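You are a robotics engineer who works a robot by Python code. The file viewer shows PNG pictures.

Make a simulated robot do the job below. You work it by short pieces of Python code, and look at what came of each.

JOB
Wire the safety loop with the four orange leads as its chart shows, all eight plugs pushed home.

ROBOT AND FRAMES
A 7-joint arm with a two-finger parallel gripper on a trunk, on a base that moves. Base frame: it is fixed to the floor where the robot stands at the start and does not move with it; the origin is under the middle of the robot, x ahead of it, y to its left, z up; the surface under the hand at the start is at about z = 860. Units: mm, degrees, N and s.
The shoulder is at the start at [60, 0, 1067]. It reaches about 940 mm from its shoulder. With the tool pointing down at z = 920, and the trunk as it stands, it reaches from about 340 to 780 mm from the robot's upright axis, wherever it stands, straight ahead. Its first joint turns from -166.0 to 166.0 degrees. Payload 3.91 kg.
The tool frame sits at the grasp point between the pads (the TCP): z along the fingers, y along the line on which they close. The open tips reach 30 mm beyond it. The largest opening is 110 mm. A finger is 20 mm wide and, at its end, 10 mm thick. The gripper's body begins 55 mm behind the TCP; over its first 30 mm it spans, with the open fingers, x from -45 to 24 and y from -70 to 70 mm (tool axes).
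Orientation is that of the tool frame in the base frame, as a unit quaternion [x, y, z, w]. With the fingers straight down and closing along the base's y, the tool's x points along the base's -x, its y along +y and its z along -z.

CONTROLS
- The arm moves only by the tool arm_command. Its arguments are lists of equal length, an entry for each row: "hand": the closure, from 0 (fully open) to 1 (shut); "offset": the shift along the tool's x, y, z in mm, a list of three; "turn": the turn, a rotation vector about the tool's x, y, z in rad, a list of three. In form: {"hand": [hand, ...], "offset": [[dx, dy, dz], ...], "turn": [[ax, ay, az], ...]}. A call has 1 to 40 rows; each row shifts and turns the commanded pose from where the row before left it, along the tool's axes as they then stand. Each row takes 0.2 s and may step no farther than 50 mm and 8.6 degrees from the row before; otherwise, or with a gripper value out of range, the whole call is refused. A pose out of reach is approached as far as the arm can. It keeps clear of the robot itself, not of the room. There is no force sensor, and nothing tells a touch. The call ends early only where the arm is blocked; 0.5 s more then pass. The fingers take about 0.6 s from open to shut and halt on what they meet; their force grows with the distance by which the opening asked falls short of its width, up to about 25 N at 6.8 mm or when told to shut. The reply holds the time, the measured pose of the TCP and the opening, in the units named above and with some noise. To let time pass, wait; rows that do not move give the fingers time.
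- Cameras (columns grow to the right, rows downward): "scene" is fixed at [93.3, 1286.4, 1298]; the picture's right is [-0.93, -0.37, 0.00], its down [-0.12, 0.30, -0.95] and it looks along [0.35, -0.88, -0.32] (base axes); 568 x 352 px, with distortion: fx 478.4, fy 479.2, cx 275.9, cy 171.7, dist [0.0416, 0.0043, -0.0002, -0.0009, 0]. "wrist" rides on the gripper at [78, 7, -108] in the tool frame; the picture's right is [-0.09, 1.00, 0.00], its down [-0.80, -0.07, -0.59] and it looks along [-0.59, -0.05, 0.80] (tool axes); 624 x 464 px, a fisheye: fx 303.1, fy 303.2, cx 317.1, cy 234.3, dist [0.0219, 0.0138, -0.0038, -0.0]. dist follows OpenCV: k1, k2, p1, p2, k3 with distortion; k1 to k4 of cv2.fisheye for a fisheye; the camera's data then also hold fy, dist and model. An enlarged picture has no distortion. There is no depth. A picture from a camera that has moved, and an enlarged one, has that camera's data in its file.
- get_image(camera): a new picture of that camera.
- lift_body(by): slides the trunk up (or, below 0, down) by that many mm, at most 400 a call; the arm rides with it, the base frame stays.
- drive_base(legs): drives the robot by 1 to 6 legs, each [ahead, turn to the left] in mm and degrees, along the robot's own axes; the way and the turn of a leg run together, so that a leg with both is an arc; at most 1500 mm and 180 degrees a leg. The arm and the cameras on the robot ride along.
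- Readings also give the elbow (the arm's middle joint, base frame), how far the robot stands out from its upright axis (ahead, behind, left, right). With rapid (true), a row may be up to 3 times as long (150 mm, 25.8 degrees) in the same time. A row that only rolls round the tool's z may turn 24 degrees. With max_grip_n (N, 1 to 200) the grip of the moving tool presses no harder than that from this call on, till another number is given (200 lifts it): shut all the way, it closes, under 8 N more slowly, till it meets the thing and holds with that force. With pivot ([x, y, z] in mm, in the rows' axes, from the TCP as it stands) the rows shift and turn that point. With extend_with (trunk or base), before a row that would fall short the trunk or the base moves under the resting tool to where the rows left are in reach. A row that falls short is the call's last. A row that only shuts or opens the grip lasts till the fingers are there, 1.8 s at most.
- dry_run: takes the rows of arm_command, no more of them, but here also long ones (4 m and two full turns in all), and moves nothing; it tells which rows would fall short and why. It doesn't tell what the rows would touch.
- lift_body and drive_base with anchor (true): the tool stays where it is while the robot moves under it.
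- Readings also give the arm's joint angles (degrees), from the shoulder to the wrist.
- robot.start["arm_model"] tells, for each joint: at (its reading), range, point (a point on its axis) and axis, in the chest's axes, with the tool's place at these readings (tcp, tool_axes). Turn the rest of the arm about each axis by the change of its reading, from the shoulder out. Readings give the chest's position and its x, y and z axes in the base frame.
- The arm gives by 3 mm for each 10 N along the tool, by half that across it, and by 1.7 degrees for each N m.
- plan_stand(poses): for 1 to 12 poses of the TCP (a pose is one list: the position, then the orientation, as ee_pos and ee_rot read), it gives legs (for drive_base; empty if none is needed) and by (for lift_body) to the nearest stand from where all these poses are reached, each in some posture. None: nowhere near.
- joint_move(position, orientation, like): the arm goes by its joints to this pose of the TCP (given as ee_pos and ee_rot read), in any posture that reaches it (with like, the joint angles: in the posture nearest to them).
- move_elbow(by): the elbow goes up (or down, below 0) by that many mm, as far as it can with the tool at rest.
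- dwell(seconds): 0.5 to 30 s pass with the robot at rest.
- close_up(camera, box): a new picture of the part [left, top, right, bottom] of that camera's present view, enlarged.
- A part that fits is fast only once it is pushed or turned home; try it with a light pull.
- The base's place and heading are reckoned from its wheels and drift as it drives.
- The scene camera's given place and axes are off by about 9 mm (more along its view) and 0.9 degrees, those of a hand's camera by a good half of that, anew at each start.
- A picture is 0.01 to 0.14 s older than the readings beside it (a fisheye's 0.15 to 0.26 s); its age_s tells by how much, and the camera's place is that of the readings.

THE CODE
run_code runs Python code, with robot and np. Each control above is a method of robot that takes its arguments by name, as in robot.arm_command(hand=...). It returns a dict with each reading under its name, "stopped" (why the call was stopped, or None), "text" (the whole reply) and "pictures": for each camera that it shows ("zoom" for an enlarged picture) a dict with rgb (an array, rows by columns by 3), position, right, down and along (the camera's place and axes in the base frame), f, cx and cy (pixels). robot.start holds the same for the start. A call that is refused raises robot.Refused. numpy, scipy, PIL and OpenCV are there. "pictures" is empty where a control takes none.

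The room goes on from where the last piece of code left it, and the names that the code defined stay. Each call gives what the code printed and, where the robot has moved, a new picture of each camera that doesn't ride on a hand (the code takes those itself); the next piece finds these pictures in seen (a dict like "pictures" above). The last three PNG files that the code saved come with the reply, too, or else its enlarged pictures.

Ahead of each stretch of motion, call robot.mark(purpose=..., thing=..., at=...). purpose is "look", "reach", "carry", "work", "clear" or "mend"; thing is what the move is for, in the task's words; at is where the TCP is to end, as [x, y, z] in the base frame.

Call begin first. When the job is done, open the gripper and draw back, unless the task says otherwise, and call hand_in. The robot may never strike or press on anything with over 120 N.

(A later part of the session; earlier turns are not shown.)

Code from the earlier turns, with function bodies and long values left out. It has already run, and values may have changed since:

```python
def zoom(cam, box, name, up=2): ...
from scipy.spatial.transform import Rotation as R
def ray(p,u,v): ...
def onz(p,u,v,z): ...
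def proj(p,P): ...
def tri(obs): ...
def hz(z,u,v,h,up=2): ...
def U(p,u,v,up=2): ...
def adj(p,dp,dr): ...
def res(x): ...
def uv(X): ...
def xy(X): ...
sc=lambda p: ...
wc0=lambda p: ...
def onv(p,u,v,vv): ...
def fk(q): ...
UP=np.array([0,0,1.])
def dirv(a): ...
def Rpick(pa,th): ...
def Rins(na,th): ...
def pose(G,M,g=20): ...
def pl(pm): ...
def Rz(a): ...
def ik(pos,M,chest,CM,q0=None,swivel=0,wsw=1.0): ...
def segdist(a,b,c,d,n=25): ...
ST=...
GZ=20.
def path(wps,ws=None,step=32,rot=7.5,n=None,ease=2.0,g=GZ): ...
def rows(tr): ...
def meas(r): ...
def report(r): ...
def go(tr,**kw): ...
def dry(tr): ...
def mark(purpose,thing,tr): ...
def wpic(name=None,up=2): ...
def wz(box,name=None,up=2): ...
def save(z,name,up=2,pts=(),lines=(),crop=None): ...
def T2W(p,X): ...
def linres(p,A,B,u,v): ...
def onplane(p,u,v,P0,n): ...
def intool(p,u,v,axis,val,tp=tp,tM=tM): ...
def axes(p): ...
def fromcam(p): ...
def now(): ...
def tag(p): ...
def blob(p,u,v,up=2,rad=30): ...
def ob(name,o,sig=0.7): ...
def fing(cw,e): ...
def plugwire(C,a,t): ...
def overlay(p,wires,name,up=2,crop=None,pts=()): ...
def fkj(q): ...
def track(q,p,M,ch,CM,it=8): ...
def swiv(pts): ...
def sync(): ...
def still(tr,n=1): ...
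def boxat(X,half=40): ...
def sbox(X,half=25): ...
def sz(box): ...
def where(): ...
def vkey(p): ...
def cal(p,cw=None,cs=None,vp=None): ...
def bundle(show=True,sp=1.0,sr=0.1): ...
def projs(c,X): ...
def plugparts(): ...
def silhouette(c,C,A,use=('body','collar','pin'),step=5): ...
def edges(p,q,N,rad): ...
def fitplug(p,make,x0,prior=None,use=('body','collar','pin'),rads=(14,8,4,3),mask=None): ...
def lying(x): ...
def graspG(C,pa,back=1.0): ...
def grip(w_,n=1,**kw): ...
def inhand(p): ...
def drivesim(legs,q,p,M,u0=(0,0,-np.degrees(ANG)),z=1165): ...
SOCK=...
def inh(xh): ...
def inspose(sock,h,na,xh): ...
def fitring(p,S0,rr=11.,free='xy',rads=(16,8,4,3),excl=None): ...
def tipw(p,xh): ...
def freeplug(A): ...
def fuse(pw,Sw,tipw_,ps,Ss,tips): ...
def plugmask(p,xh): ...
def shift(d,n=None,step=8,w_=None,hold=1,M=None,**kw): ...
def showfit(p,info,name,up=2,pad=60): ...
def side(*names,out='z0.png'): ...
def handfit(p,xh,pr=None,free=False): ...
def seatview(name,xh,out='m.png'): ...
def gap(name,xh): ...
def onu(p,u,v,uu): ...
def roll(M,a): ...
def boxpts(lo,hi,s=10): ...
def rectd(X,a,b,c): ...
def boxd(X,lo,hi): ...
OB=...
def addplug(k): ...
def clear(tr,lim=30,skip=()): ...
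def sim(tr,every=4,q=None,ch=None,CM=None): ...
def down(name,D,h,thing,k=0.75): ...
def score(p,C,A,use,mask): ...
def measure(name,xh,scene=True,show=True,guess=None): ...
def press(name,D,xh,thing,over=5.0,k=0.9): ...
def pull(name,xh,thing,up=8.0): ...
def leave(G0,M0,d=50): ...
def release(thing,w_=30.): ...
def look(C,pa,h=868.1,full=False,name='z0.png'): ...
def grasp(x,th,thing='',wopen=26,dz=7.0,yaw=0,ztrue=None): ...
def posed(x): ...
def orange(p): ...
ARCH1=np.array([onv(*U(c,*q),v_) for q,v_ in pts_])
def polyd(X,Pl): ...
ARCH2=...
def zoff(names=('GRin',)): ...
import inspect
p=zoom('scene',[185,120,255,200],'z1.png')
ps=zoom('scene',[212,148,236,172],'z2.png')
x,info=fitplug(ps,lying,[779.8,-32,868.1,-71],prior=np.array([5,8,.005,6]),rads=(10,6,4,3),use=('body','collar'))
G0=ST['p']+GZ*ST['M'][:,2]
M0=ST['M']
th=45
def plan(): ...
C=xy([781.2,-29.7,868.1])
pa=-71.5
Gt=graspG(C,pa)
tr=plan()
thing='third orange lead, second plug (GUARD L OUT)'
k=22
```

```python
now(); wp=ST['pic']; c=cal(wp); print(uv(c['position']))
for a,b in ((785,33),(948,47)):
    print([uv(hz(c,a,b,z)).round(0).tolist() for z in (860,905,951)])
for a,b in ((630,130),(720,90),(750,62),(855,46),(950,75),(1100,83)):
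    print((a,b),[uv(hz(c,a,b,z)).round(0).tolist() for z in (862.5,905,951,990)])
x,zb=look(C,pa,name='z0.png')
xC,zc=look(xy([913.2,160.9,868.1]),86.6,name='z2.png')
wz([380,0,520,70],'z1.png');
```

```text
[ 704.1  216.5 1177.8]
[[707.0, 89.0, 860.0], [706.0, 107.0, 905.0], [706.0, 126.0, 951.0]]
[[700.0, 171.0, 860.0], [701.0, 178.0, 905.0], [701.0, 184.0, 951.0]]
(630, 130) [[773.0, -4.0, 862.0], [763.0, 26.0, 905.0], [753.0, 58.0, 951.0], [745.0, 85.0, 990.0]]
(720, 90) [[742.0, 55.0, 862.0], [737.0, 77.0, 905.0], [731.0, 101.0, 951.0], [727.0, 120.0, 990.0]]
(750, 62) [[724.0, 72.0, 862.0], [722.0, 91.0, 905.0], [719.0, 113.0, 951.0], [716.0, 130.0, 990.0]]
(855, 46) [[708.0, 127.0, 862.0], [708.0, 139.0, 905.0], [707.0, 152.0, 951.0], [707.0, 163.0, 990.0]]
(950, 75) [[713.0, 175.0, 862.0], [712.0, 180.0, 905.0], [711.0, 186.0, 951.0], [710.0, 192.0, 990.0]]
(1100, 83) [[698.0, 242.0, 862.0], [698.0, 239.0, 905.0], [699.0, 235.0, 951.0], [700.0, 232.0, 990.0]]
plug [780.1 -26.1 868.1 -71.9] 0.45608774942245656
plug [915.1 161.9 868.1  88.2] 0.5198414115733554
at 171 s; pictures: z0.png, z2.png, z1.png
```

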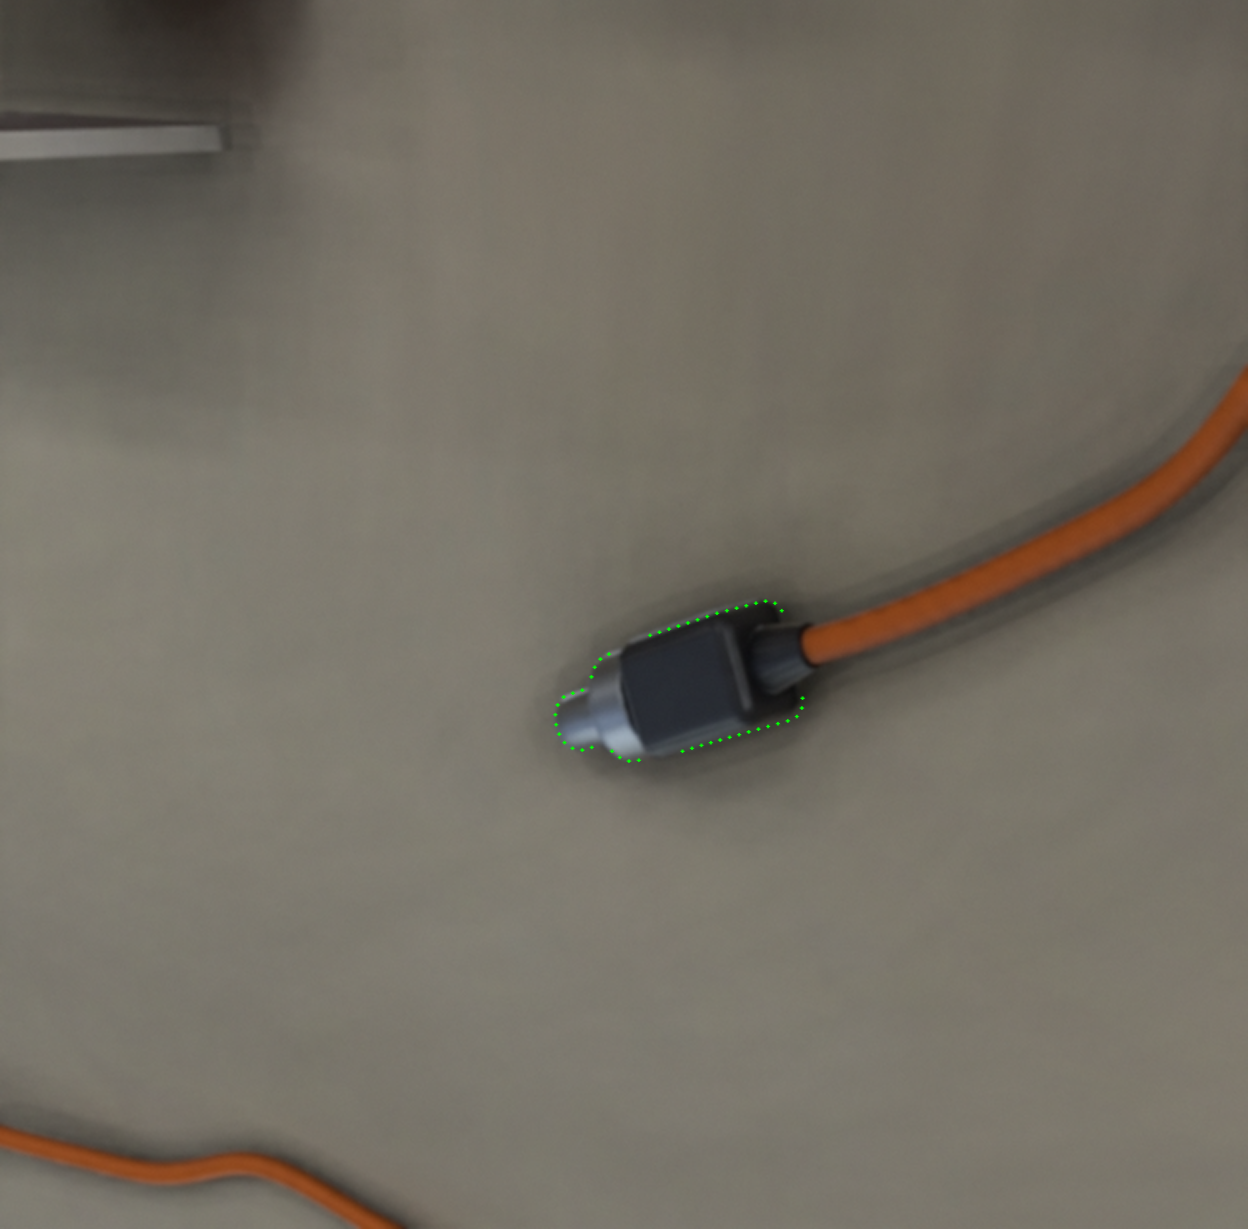

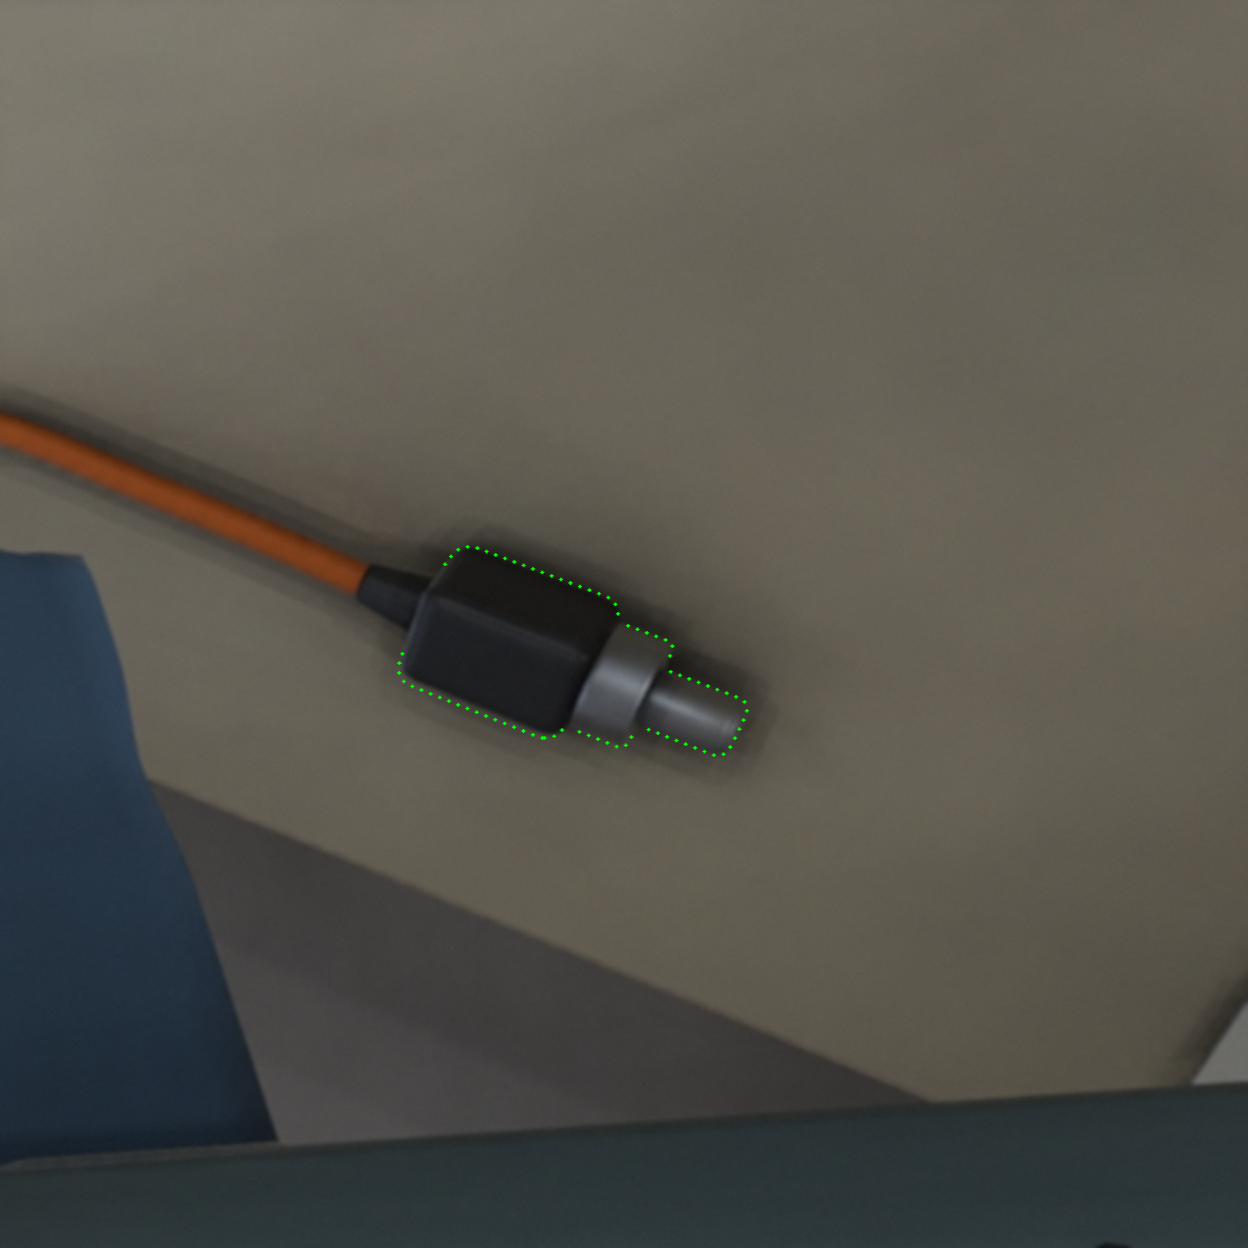

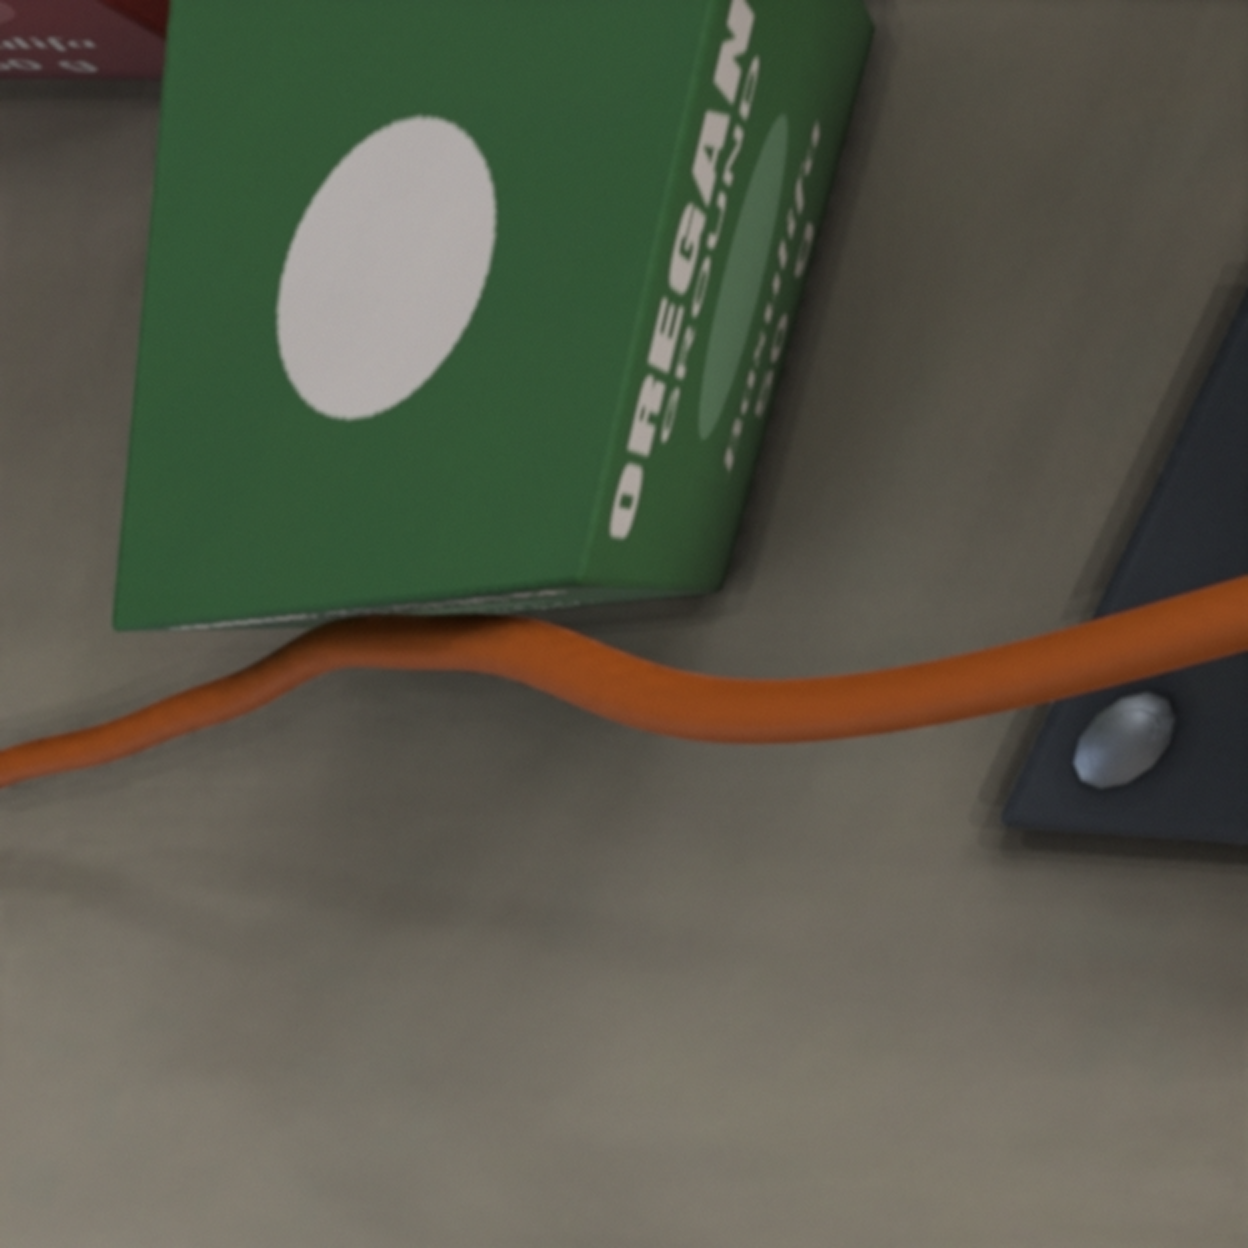

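```python
q0=ST['last']['joint angles']
qins=[-18.4, 50.6, -6.4, 94.3, -20.5, 64.6, 151.3]
for th in (44,47):
  for n in (40,50,60):
    xh0=np.array([-4.5,0.05,24,th-.3,0,0]); Gi,Mi=inspose(SOCK['GLout'],-12,n,xh0)
    t_=[(Gi-GZ*Mi[:,2],Mi,15.)]
    print(th,n); sim(t_*4,0,q=qins); print(np.round(sim(t_*4,0,q=qins))); clear(t_,30)
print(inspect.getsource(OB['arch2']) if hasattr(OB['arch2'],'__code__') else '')
```

```text
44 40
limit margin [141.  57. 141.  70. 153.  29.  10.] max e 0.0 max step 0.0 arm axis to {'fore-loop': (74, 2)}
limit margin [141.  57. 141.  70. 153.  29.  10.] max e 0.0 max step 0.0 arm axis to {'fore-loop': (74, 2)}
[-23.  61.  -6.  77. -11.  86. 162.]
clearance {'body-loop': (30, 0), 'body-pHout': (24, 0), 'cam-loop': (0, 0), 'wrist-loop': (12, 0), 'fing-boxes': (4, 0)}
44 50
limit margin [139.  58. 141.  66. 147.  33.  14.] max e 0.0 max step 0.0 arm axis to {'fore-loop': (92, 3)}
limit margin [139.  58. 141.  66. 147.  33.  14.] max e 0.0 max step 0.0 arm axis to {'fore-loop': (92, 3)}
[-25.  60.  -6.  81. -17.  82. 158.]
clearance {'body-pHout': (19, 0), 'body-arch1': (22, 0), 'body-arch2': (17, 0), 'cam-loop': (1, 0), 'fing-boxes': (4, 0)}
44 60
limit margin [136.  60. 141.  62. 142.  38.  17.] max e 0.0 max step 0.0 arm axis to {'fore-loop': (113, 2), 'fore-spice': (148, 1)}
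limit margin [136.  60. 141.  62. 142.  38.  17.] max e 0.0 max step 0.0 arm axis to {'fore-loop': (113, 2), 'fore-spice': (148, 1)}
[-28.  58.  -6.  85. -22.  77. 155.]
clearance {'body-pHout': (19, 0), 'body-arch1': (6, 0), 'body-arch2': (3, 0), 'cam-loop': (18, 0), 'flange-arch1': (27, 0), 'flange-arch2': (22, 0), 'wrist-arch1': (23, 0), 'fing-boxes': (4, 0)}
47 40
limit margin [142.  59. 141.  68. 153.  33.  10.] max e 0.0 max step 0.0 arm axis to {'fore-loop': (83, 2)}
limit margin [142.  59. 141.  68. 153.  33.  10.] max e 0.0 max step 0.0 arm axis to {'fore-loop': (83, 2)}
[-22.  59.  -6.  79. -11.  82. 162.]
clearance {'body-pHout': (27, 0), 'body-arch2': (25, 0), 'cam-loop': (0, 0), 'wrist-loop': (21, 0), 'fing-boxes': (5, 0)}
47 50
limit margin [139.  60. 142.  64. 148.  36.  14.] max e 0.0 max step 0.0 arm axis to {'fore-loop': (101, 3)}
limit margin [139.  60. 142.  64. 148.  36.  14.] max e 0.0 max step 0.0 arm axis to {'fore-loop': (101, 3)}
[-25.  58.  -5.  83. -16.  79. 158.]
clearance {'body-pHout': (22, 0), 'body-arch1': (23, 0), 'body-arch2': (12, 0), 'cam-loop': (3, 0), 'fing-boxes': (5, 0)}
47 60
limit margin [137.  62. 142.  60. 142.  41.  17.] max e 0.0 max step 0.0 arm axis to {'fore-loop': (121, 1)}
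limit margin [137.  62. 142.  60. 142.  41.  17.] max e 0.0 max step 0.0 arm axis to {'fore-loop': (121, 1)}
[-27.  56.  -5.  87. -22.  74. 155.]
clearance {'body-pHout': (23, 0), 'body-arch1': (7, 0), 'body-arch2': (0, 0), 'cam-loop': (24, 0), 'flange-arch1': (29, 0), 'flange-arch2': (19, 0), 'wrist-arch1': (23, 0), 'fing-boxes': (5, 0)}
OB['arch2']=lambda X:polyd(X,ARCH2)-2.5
at 171 s; pictures: none, as the robot has not moved
```

```python
C=xy([780.3,-27,868.1]); pa=-71.7; Gt=graspG(C,pa)
for th,yw in ((50,-6),(52,-8),(52,-11),(54,-11)):
    print(th,yw); M=Rpick(pa+yw,th); clear([(Gt-GZ*M[:,2],M,26.)],45)
for th in (52,):
  for n in (52,57,62):
    xh0=np.array([-4.5,0.05,24,th-.3,0,0]); Gi,Mi=inspose(SOCK['GLout'],-12,n,xh0)
    t_=[(Gi-GZ*Mi[:,2],Mi,15.)]
    print(th,n); clear(t_,30)
print(ARCH2.round(0).tolist()); print(ARCH1.round(0).tolist() if 'ARCH1' in globals() else '')
```

```text
50 -6
clearance {'body-green': (27, 0), 'body-spices': (39, 0), 'body-table': (31, 0), 'flange-green': (17, 0), 'wrist-green': (18, 0), 'fing-table': (1, 0)}
52 -8
clearance {'body-green': (23, 0), 'body-spices': (42, 0), 'body-table': (28, 0), 'flange-green': (18, 0), 'wrist-green': (14, 0), 'fing-table': (1, 0)}
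52 -11
clearance {'body-green': (20, 0), 'body-table': (28, 0), 'flange-green': (25, 0), 'wrist-green': (20, 0), 'fing-table': (1, 0)}
54 -11
clearance {'body-green': (18, 0), 'body-table': (25, 0), 'flange-green': (21, 0), 'wrist-green': (17, 0), 'fing-table': (1, 0)}
52 52
clearance {'body-pHout': (29, 0), 'body-arch1': (23, 0), 'body-arch2': (1, 0), 'cam-loop': (16, 0), 'flange-arch2': (24, 0), 'fing-boxes': (5, 0)}
52 57
clearance {'body-pHout': (29, 0), 'body-arch1': (15, 0), 'body-arch2': (0, 0), 'cam-loop': (27, 0), 'flange-arch2': (18, 0), 'fing-boxes': (5, 0)}
52 62
clearance {'body-arch1': (11, 0), 'body-arch2': (1, 0), 'flange-arch2': (10, 0), 'wrist-arch1': (21, 0), 'fing-boxes': (5, 0)}
[[685.0, 560.0, 947.0], [682.0, 553.0, 989.0], [679.0, 525.0, 1032.0], [677.0, 485.0, 1045.0], [676.0, 430.0, 1045.0], [674.0, 355.0, 1024.0], [678.0, 290.0, 1017.0], [681.0, 264.0, 987.0], [685.0, 260.0, 947.0]]
[[684.0, 684.0, 947.0], [683.0, 683.0, 973.0], [674.0, 674.0, 1008.0], [672.0, 660.0, 1041.0], [663.0, 640.0, 1065.0], [666.0, 622.0, 1085.0], [674.0, 606.0, 1103.0], [676.0, 590.0, 1105.0], [680.0, 570.0, 1093.0], [687.0, 545.0, 1060.0], [687.0, 524.0, 1023.0], [685.0, 512.0, 982.0], [685.0, 508.0, 948.0]]
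at 171 s; pictures: none, as the robot has not moved
```

```python
th=50; yw=-6; sync()
wps=[(xy([795,70,1045]),roll(Rpick(pa+yw,50),32)),(xy([788,5,975]),roll(Rpick(pa+yw,50),8)),(Gt+xy([-2,10,27]),Rpick(pa+yw,th))]
tr=path(wps); tr=[(p_,M_,30.) for p_,M_,_ in tr]; print(len(tr)); sim(tr,3); clear(tr,35)
print(np.degrees(R.from_matrix(ST['M'].T@wps[0][1]).as_rotvec()))
mark('reach',thing,tr); go(still(tr,2)); where()
x,zb=look(C,pa,name='z0.png'); wpic('w.png',2); zoom('scene',[150,100,280,220],'z1.png');
```

```text
17
0 G [ 792.  144. 1077.] q [  9.  35.   9.  95. -51.  55.  20.] e 0.0 d 550 sw 5 elb [ 478.  267. 1454.] wr [ 772.  274. 1260.]
3 G [ 796.  133. 1073.] q [  8.  37.   9.  95. -58.  57.   8.] e 0.0 d 550 sw 5 elb [ 488.  269. 1446.] wr [ 775.  279. 1243.]
6 G [ 796.  105. 1062.] q [  8.  39.   7.  97. -68.  56.  -5.] e 0.0 d 540 sw 5 elb [ 495.  265. 1438.] wr [ 767.  267. 1216.]
9 G [ 795.   71. 1045.] q [ 11.  40.   6.  99. -76.  52. -21.] e 0.0 d 532 sw 4 elb [ 501.  252. 1430.] wr [ 758.  239. 1190.]
12 G [789.  13. 988.] q [ 15.  47.   4.  98. -84.  47. -37.] e 0.0 d 536 sw 3 elb [ 523.  222. 1397.] wr [ 752.  181. 1133.]
15 G [779. -15. 912.] q [ 16.  56.   1.  96. -92.  43. -37.] e 0.0 d 543 sw 1 elb [ 552.  206. 1348.] wr [ 743.  154. 1057.]
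16 G [778. -16. 902.] q [ 16.  57.   1.  96. -93.  43. -36.] e 0.0 d 544 sw 0 elb [ 555.  205. 1341.] wr [ 741.  152. 1047.]
limit margin [148.  61. 138.  48.  71.  58. 133.] max e 0.0 max step 6.0 arm axis to {'fore-green': (102, 16), 'fore-spices': (133, 16)}
clearance {'body-green': (25, 16), 'flange-green': (27, 16), 'fing-table': (28, 16)}
[ 14.9   5.5 -61.5]
t 174.5 stop None G(uv) [778.5 -15.7 901.9] err(uv) [ 0.5  0.3 -0.5] rot err [0.24, -0.11, 0.18] w 30.1 q [16.2, 56.6, 0.8, 96.3, -93.6, 42.6, -36.4] chest [ 171.4  303.4 1164.2] elbow [ 558.1  204.9 1341.2]
cam-G [777.17, -16.17, 902.66] err [-0.87, -0.17, 0.3] rot err [0.16, -0.08, 0.14]
plug [780.5 -28.3 868.1 -71.3] 0.6815102609289807
at 175 s; pictures: scene, z0.png, w.png, z1.png
```

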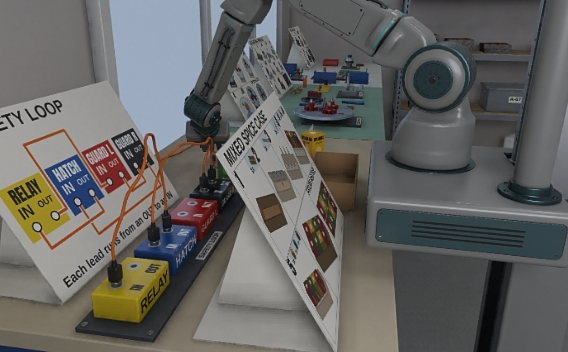

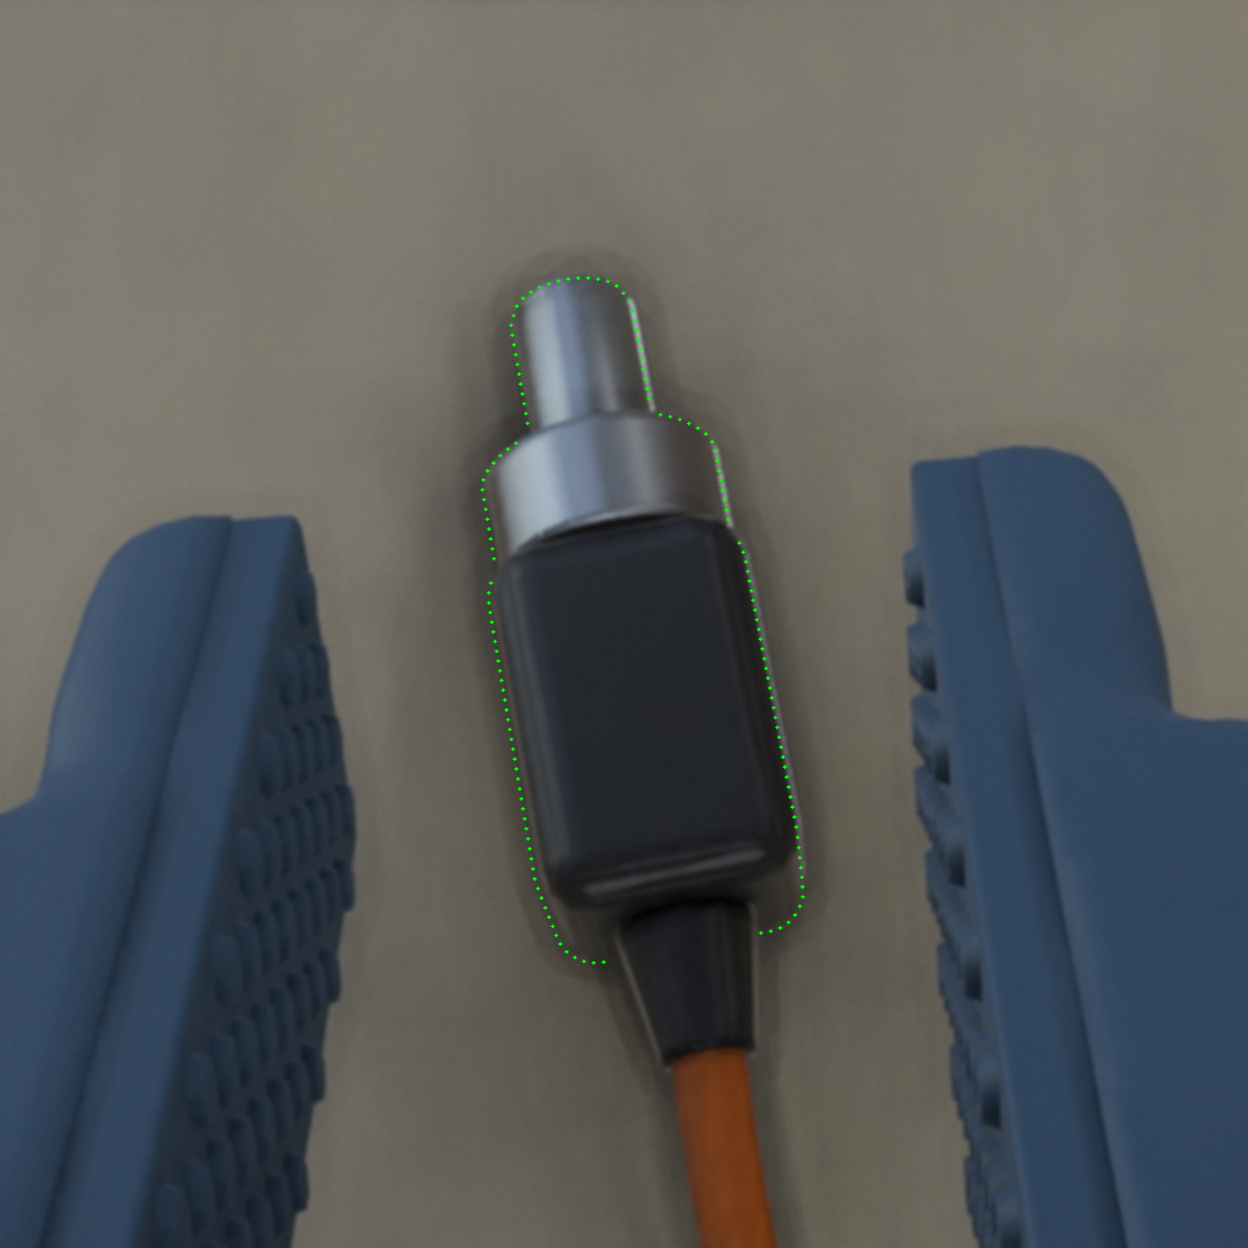

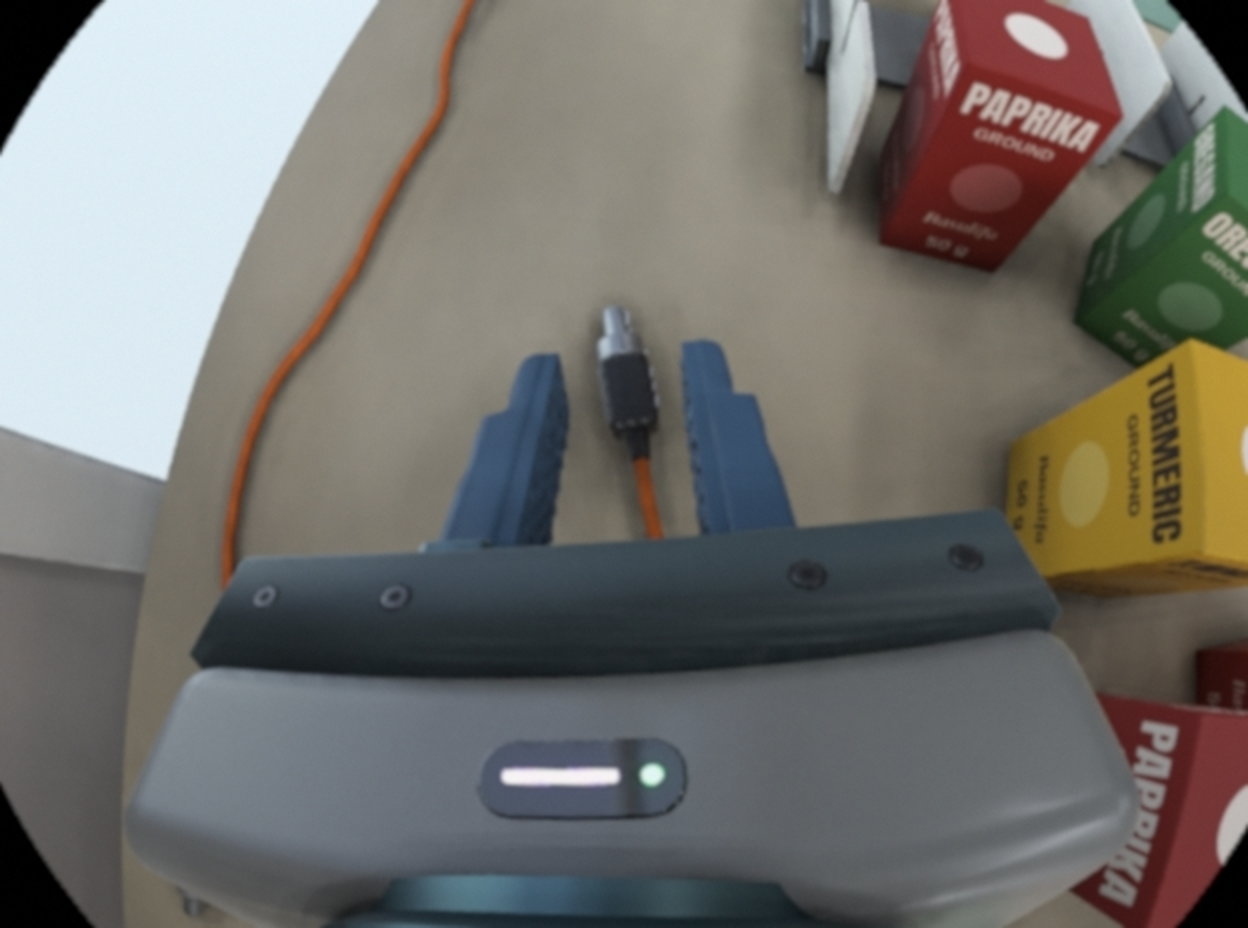

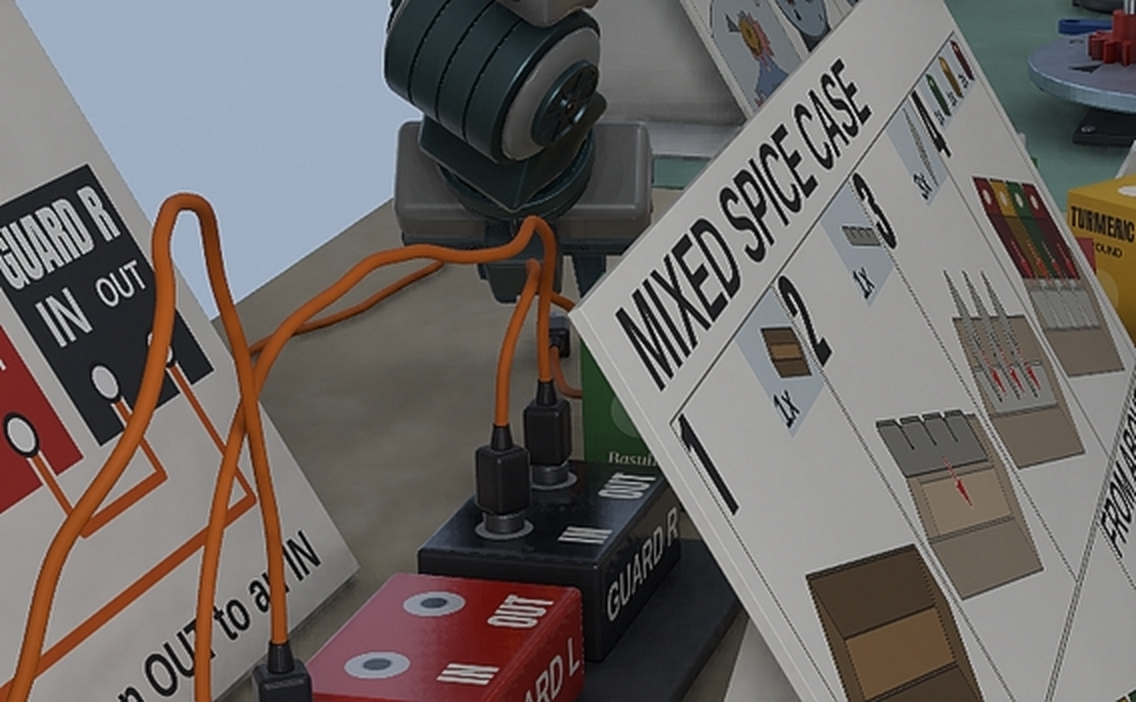

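```python
xh=grasp(x,50,thing,wopen=27,dz=6.9,yaw=-5)
zoom('scene',[150,100,280,220],'z1.png');
```

```text
t 176.7 stop None G(uv) [779.9 -26.4 874.7] err(uv) [-0.   0.4 -0.3] rot err [0.13, -0.02, -0.22] w 15.0 q [17.2, 60.5, 0.6, 94.2, -97.4, 41.7, -33.7] chest [ 171.3  303.4 1164.9] elbow [ 563.9  192.7 1320.2]
cam-G [778.82, -26.16, 872.98] err [-1.11, 0.74, -1.99] rot err [0.14, -0.08, -0.35]
expected [-3.61, -0.95, 25.6] in hand [-3.67, 0.47, 25.54, 49.58, 1.35, 0.0] 0.44404958514649
at 177 s; pictures: scene, g.png, z1.png
```

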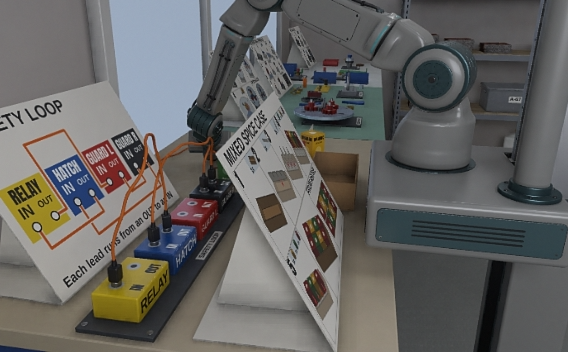

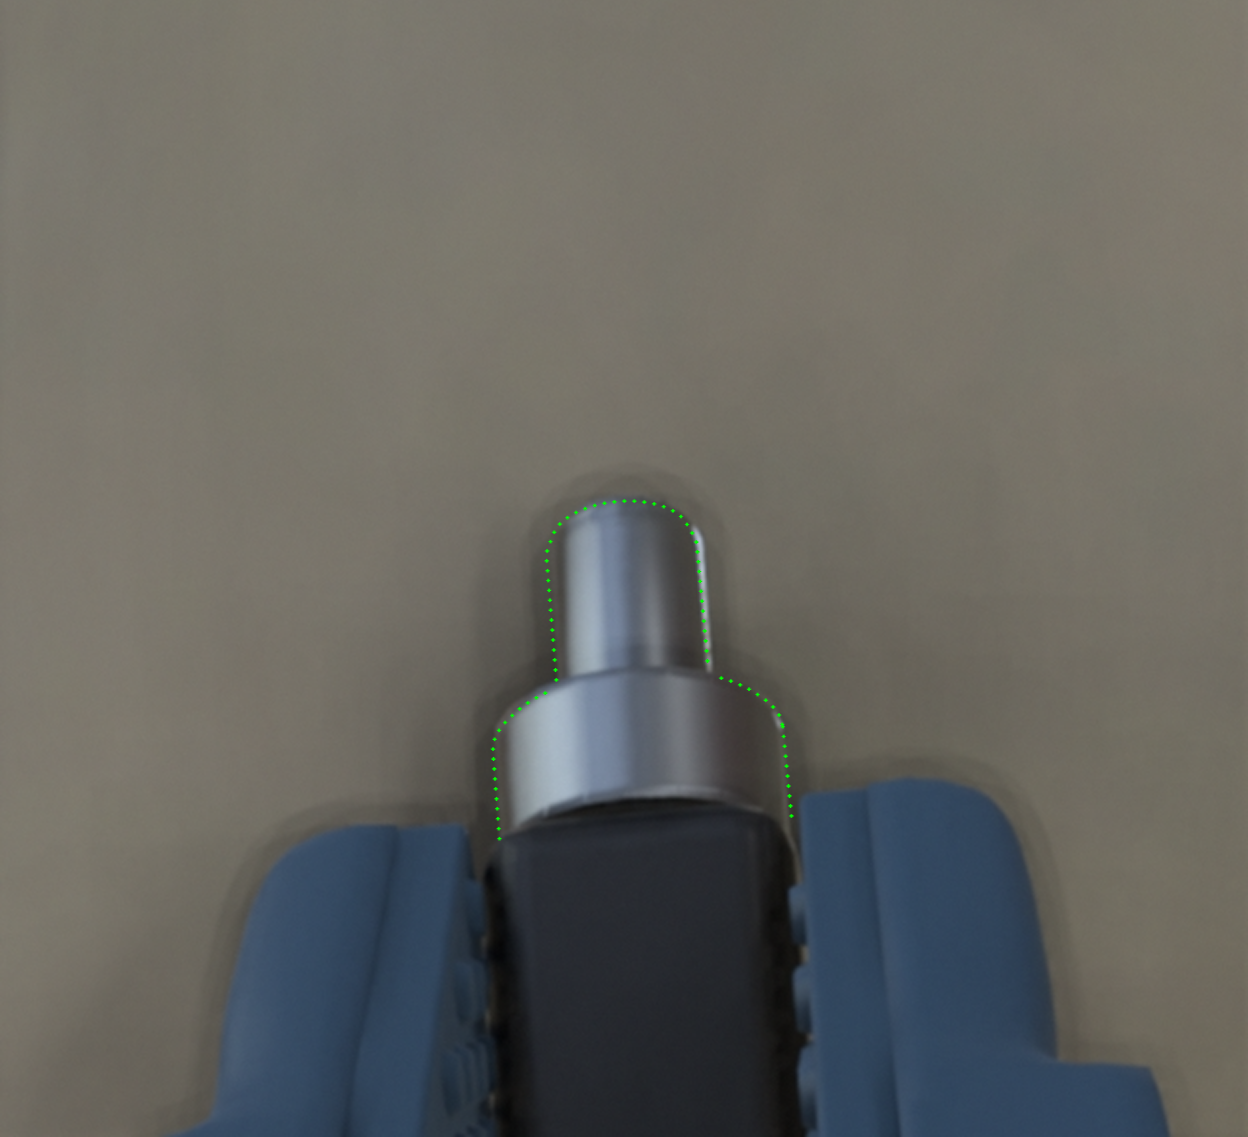

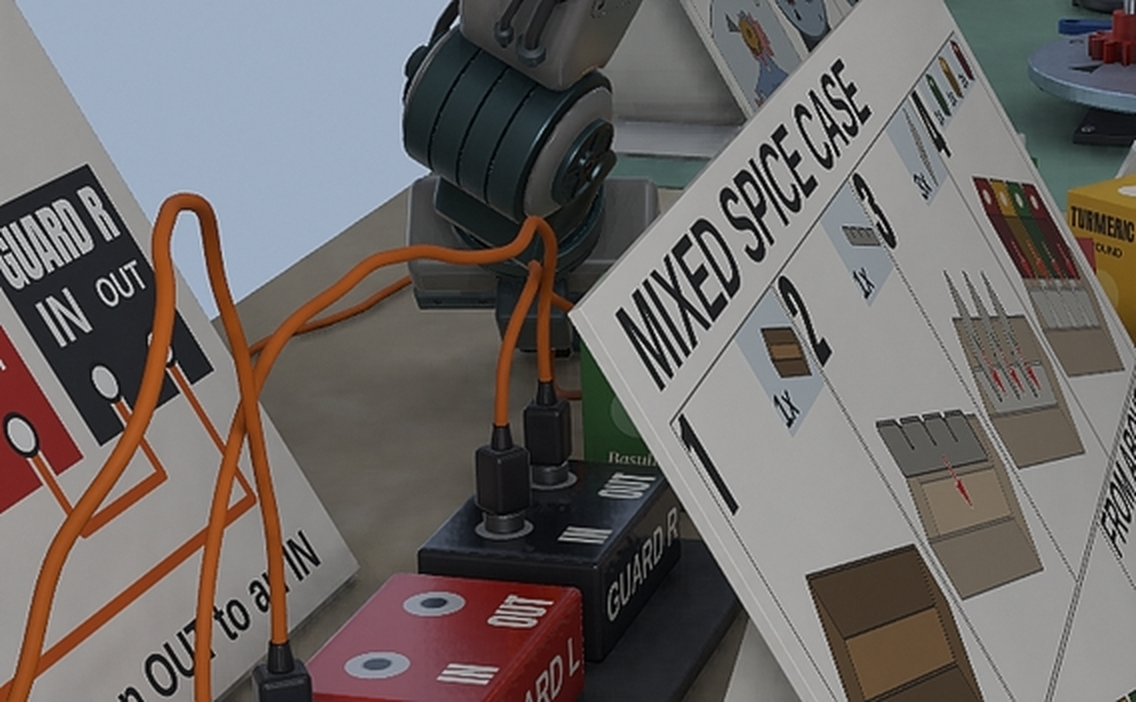

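```python
xh[1]=0.05; xh[4]=0
sync(); G0=ST['p']+GZ*ST['M'][:,2]; M0=ST['M']; n=57
Gi,Mi=inspose(SOCK['GLout'],15,n,xh); print(uv(Gi))
wps=[(G0+xy([0,6,60]),M0),(xy([750,50,1075]),roll(Rpick(-80,44),55)),(xy([700,275,1155]),roll(Rins(85,52),-40)),(xy([742,378,1110]),Rins(n+12,55)),(Gi+xy([45,-22,62]),Rins(n+4,51)),(Gi+xy([18,-4,12]),Mi),(Gi,Mi)]
tr=path(wps); print(len(tr)); sim(tr,4); clear(tr,35); dry(tr)
```

```text
[688.5 389.6 955.7]
43
0 G [779. -26. 882.] q [ 17.  59.   1.  95. -97.  42. -34.] e 0.0 d 550 sw 1 elb [ 561.  195. 1326.] wr [ 739.  142. 1027.]
4 G [776. -11. 972.] q [ 18.  48.   3.  99. -88.  44. -40.] e 0.0 d 530 sw 2 elb [ 523.  207. 1392.] wr [ 738.  155. 1118.]
8 G [ 762.   20. 1040.] q [ 17.  38.   6. 103. -76.  47. -25.] e 0.0 d 515 sw 4 elb [ 483.  223. 1441.] wr [ 731.  181. 1194.]
12 G [ 747.   59. 1082.] q [ 15.  31.   7. 105. -66.  49.  -0.] e 0.0 d 504 sw 4 elb [ 452.  244. 1471.] wr [ 720.  212. 1246.]
16 G [ 727.  113. 1113.] q [ 10.  25.   7. 108. -58.  54.  24.] e 0.0 d 491 sw 3 elb [ 424.  270. 1493.] wr [ 706.  261. 1282.]
20 G [ 708.  178. 1138.] q [  3.  21.   8. 109. -51.  61.  47.] e 0.0 d 487 sw 3 elb [ 404.  296. 1505.] wr [ 695.  323. 1310.]
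24 G [ 698.  243. 1153.] q [ -4.  21.   8. 105. -44.  70.  72.] e 0.0 d 503 sw 3 elb [ 404.  318. 1505.] wr [ 700.  384. 1327.]
28 G [ 707.  300. 1153.] q [-11.  26.   7.  97. -37.  78.  99.] e 0.0 d 539 sw 3 elb [ 426.  341. 1491.] wr [ 727.  434. 1333.]
32 G [ 733.  361. 1133.] q [-17.  34.   4.  86. -30.  83. 127.] e 0.0 d 586 sw 2 elb [ 464.  373. 1459.] wr [ 768.  484. 1319.]
36 G [ 740.  374. 1083.] q [-20.  42.   1.  81. -26.  84. 143.] e 0.0 d 604 sw 0 elb [ 498.  393. 1423.] wr [ 794.  496. 1264.]
40 G [712. 384. 974.] q [-21.  52.  -1.  83. -23.  79. 154.] e 0.0 d 596 sw -0 elb [ 535.  414. 1368.] wr [ 791.  506. 1145.]
42 G [689. 390. 956.] q [-22.  52.  -0.  88. -23.  76. 157.] e 0.0 d 577 sw -0 elb [ 531.  420. 1370.] wr [ 768.  512. 1127.]
limit margin [142.  59. 139.  38.  67.  30.  15.] max e 0.0 max step 7.0 arm axis to {'fore-loop': (126, 40), 'fore-green': (83, 0), 'fore-spices': (114, 0)}
clearance {'body-green': (26, 1), 'body-arch1': (21, 42), 'body-arch2': (0, 41), 'cam-loop': (26, 40), 'flange-green': (20, 0), 'flange-arch2': (26, 42), 'wrist-green': (22, 0), 'fing-boxes': (34, 42), 'fing-table': (8, 0), 'fing-arch2': (27, 42)}
43 rows: every row is in reach
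at 177 s; pictures: scene
```

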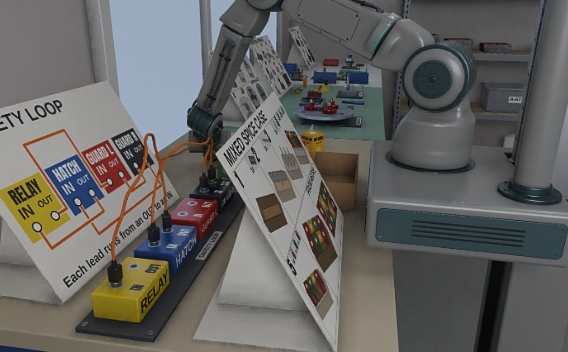

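```python
tr=path(wps[:4]); print(len(tr))
robot.mark(purpose='carry',thing=thing,at=[float(a) for a in Gi-GZ*Mi[:,2]]); go(tr); where()
zoom('scene',[70,20,290,260],'z1.png');
```

```text
37
t 184.6 stop None G(uv) [ 743.9  378.3 1109.4] err(uv) [ 1.8  0.3 -0.7] rot err [-0.24, -0.12, 0.17] w 15.0 q [-19.8, 39.0, 0.9, 81.1, -26.8, 85.1, 138.9] chest [ 171.2  303.6 1164.2] elbow [ 484.4  386.  1434.5]
cam-G [742.03, 377.32, 1109.98] err [-0.08, -0.57, -0.06] rot err [-0.29, -0.18, 0.31]
at 185 s; pictures: scene, z1.png
```

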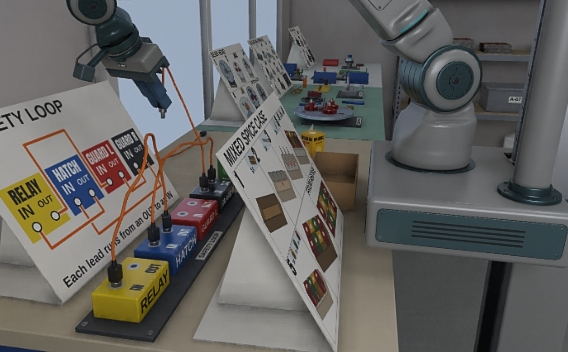

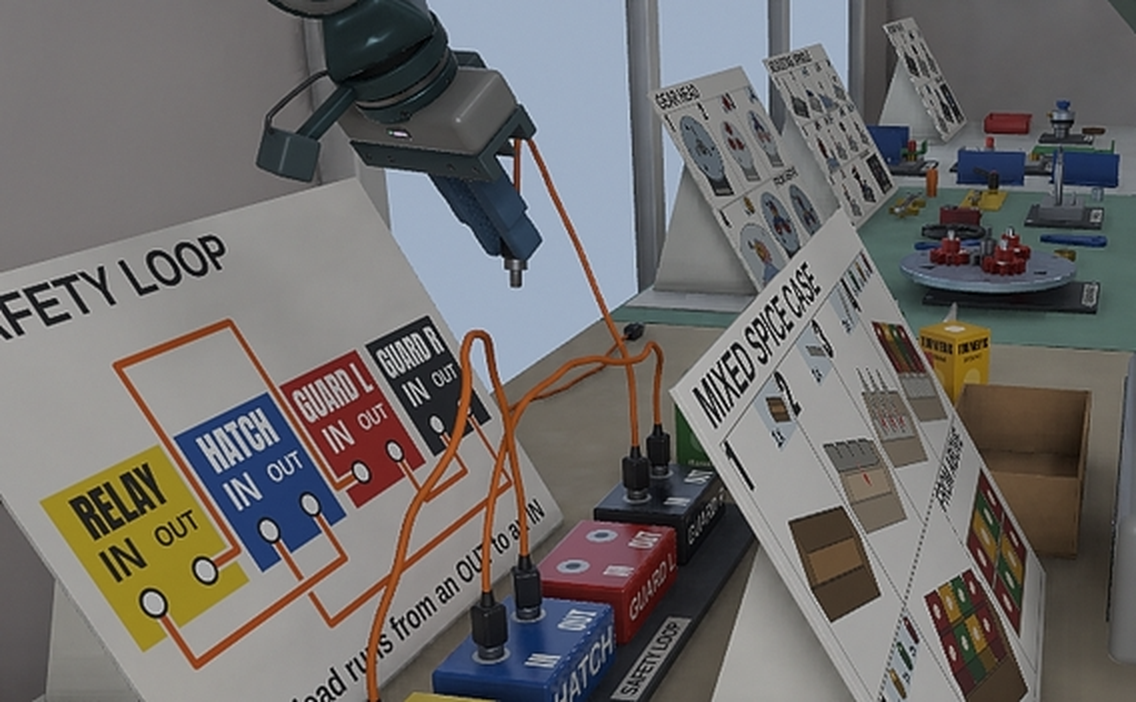

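```python
zoom('scene',[165,125,235,185],'z1.png'); zoom('scene',[125,45,200,125],'z2.png'); wpic('w.png',2);
```

```text
at 185 s; pictures: z1.png, z2.png, w.png
```

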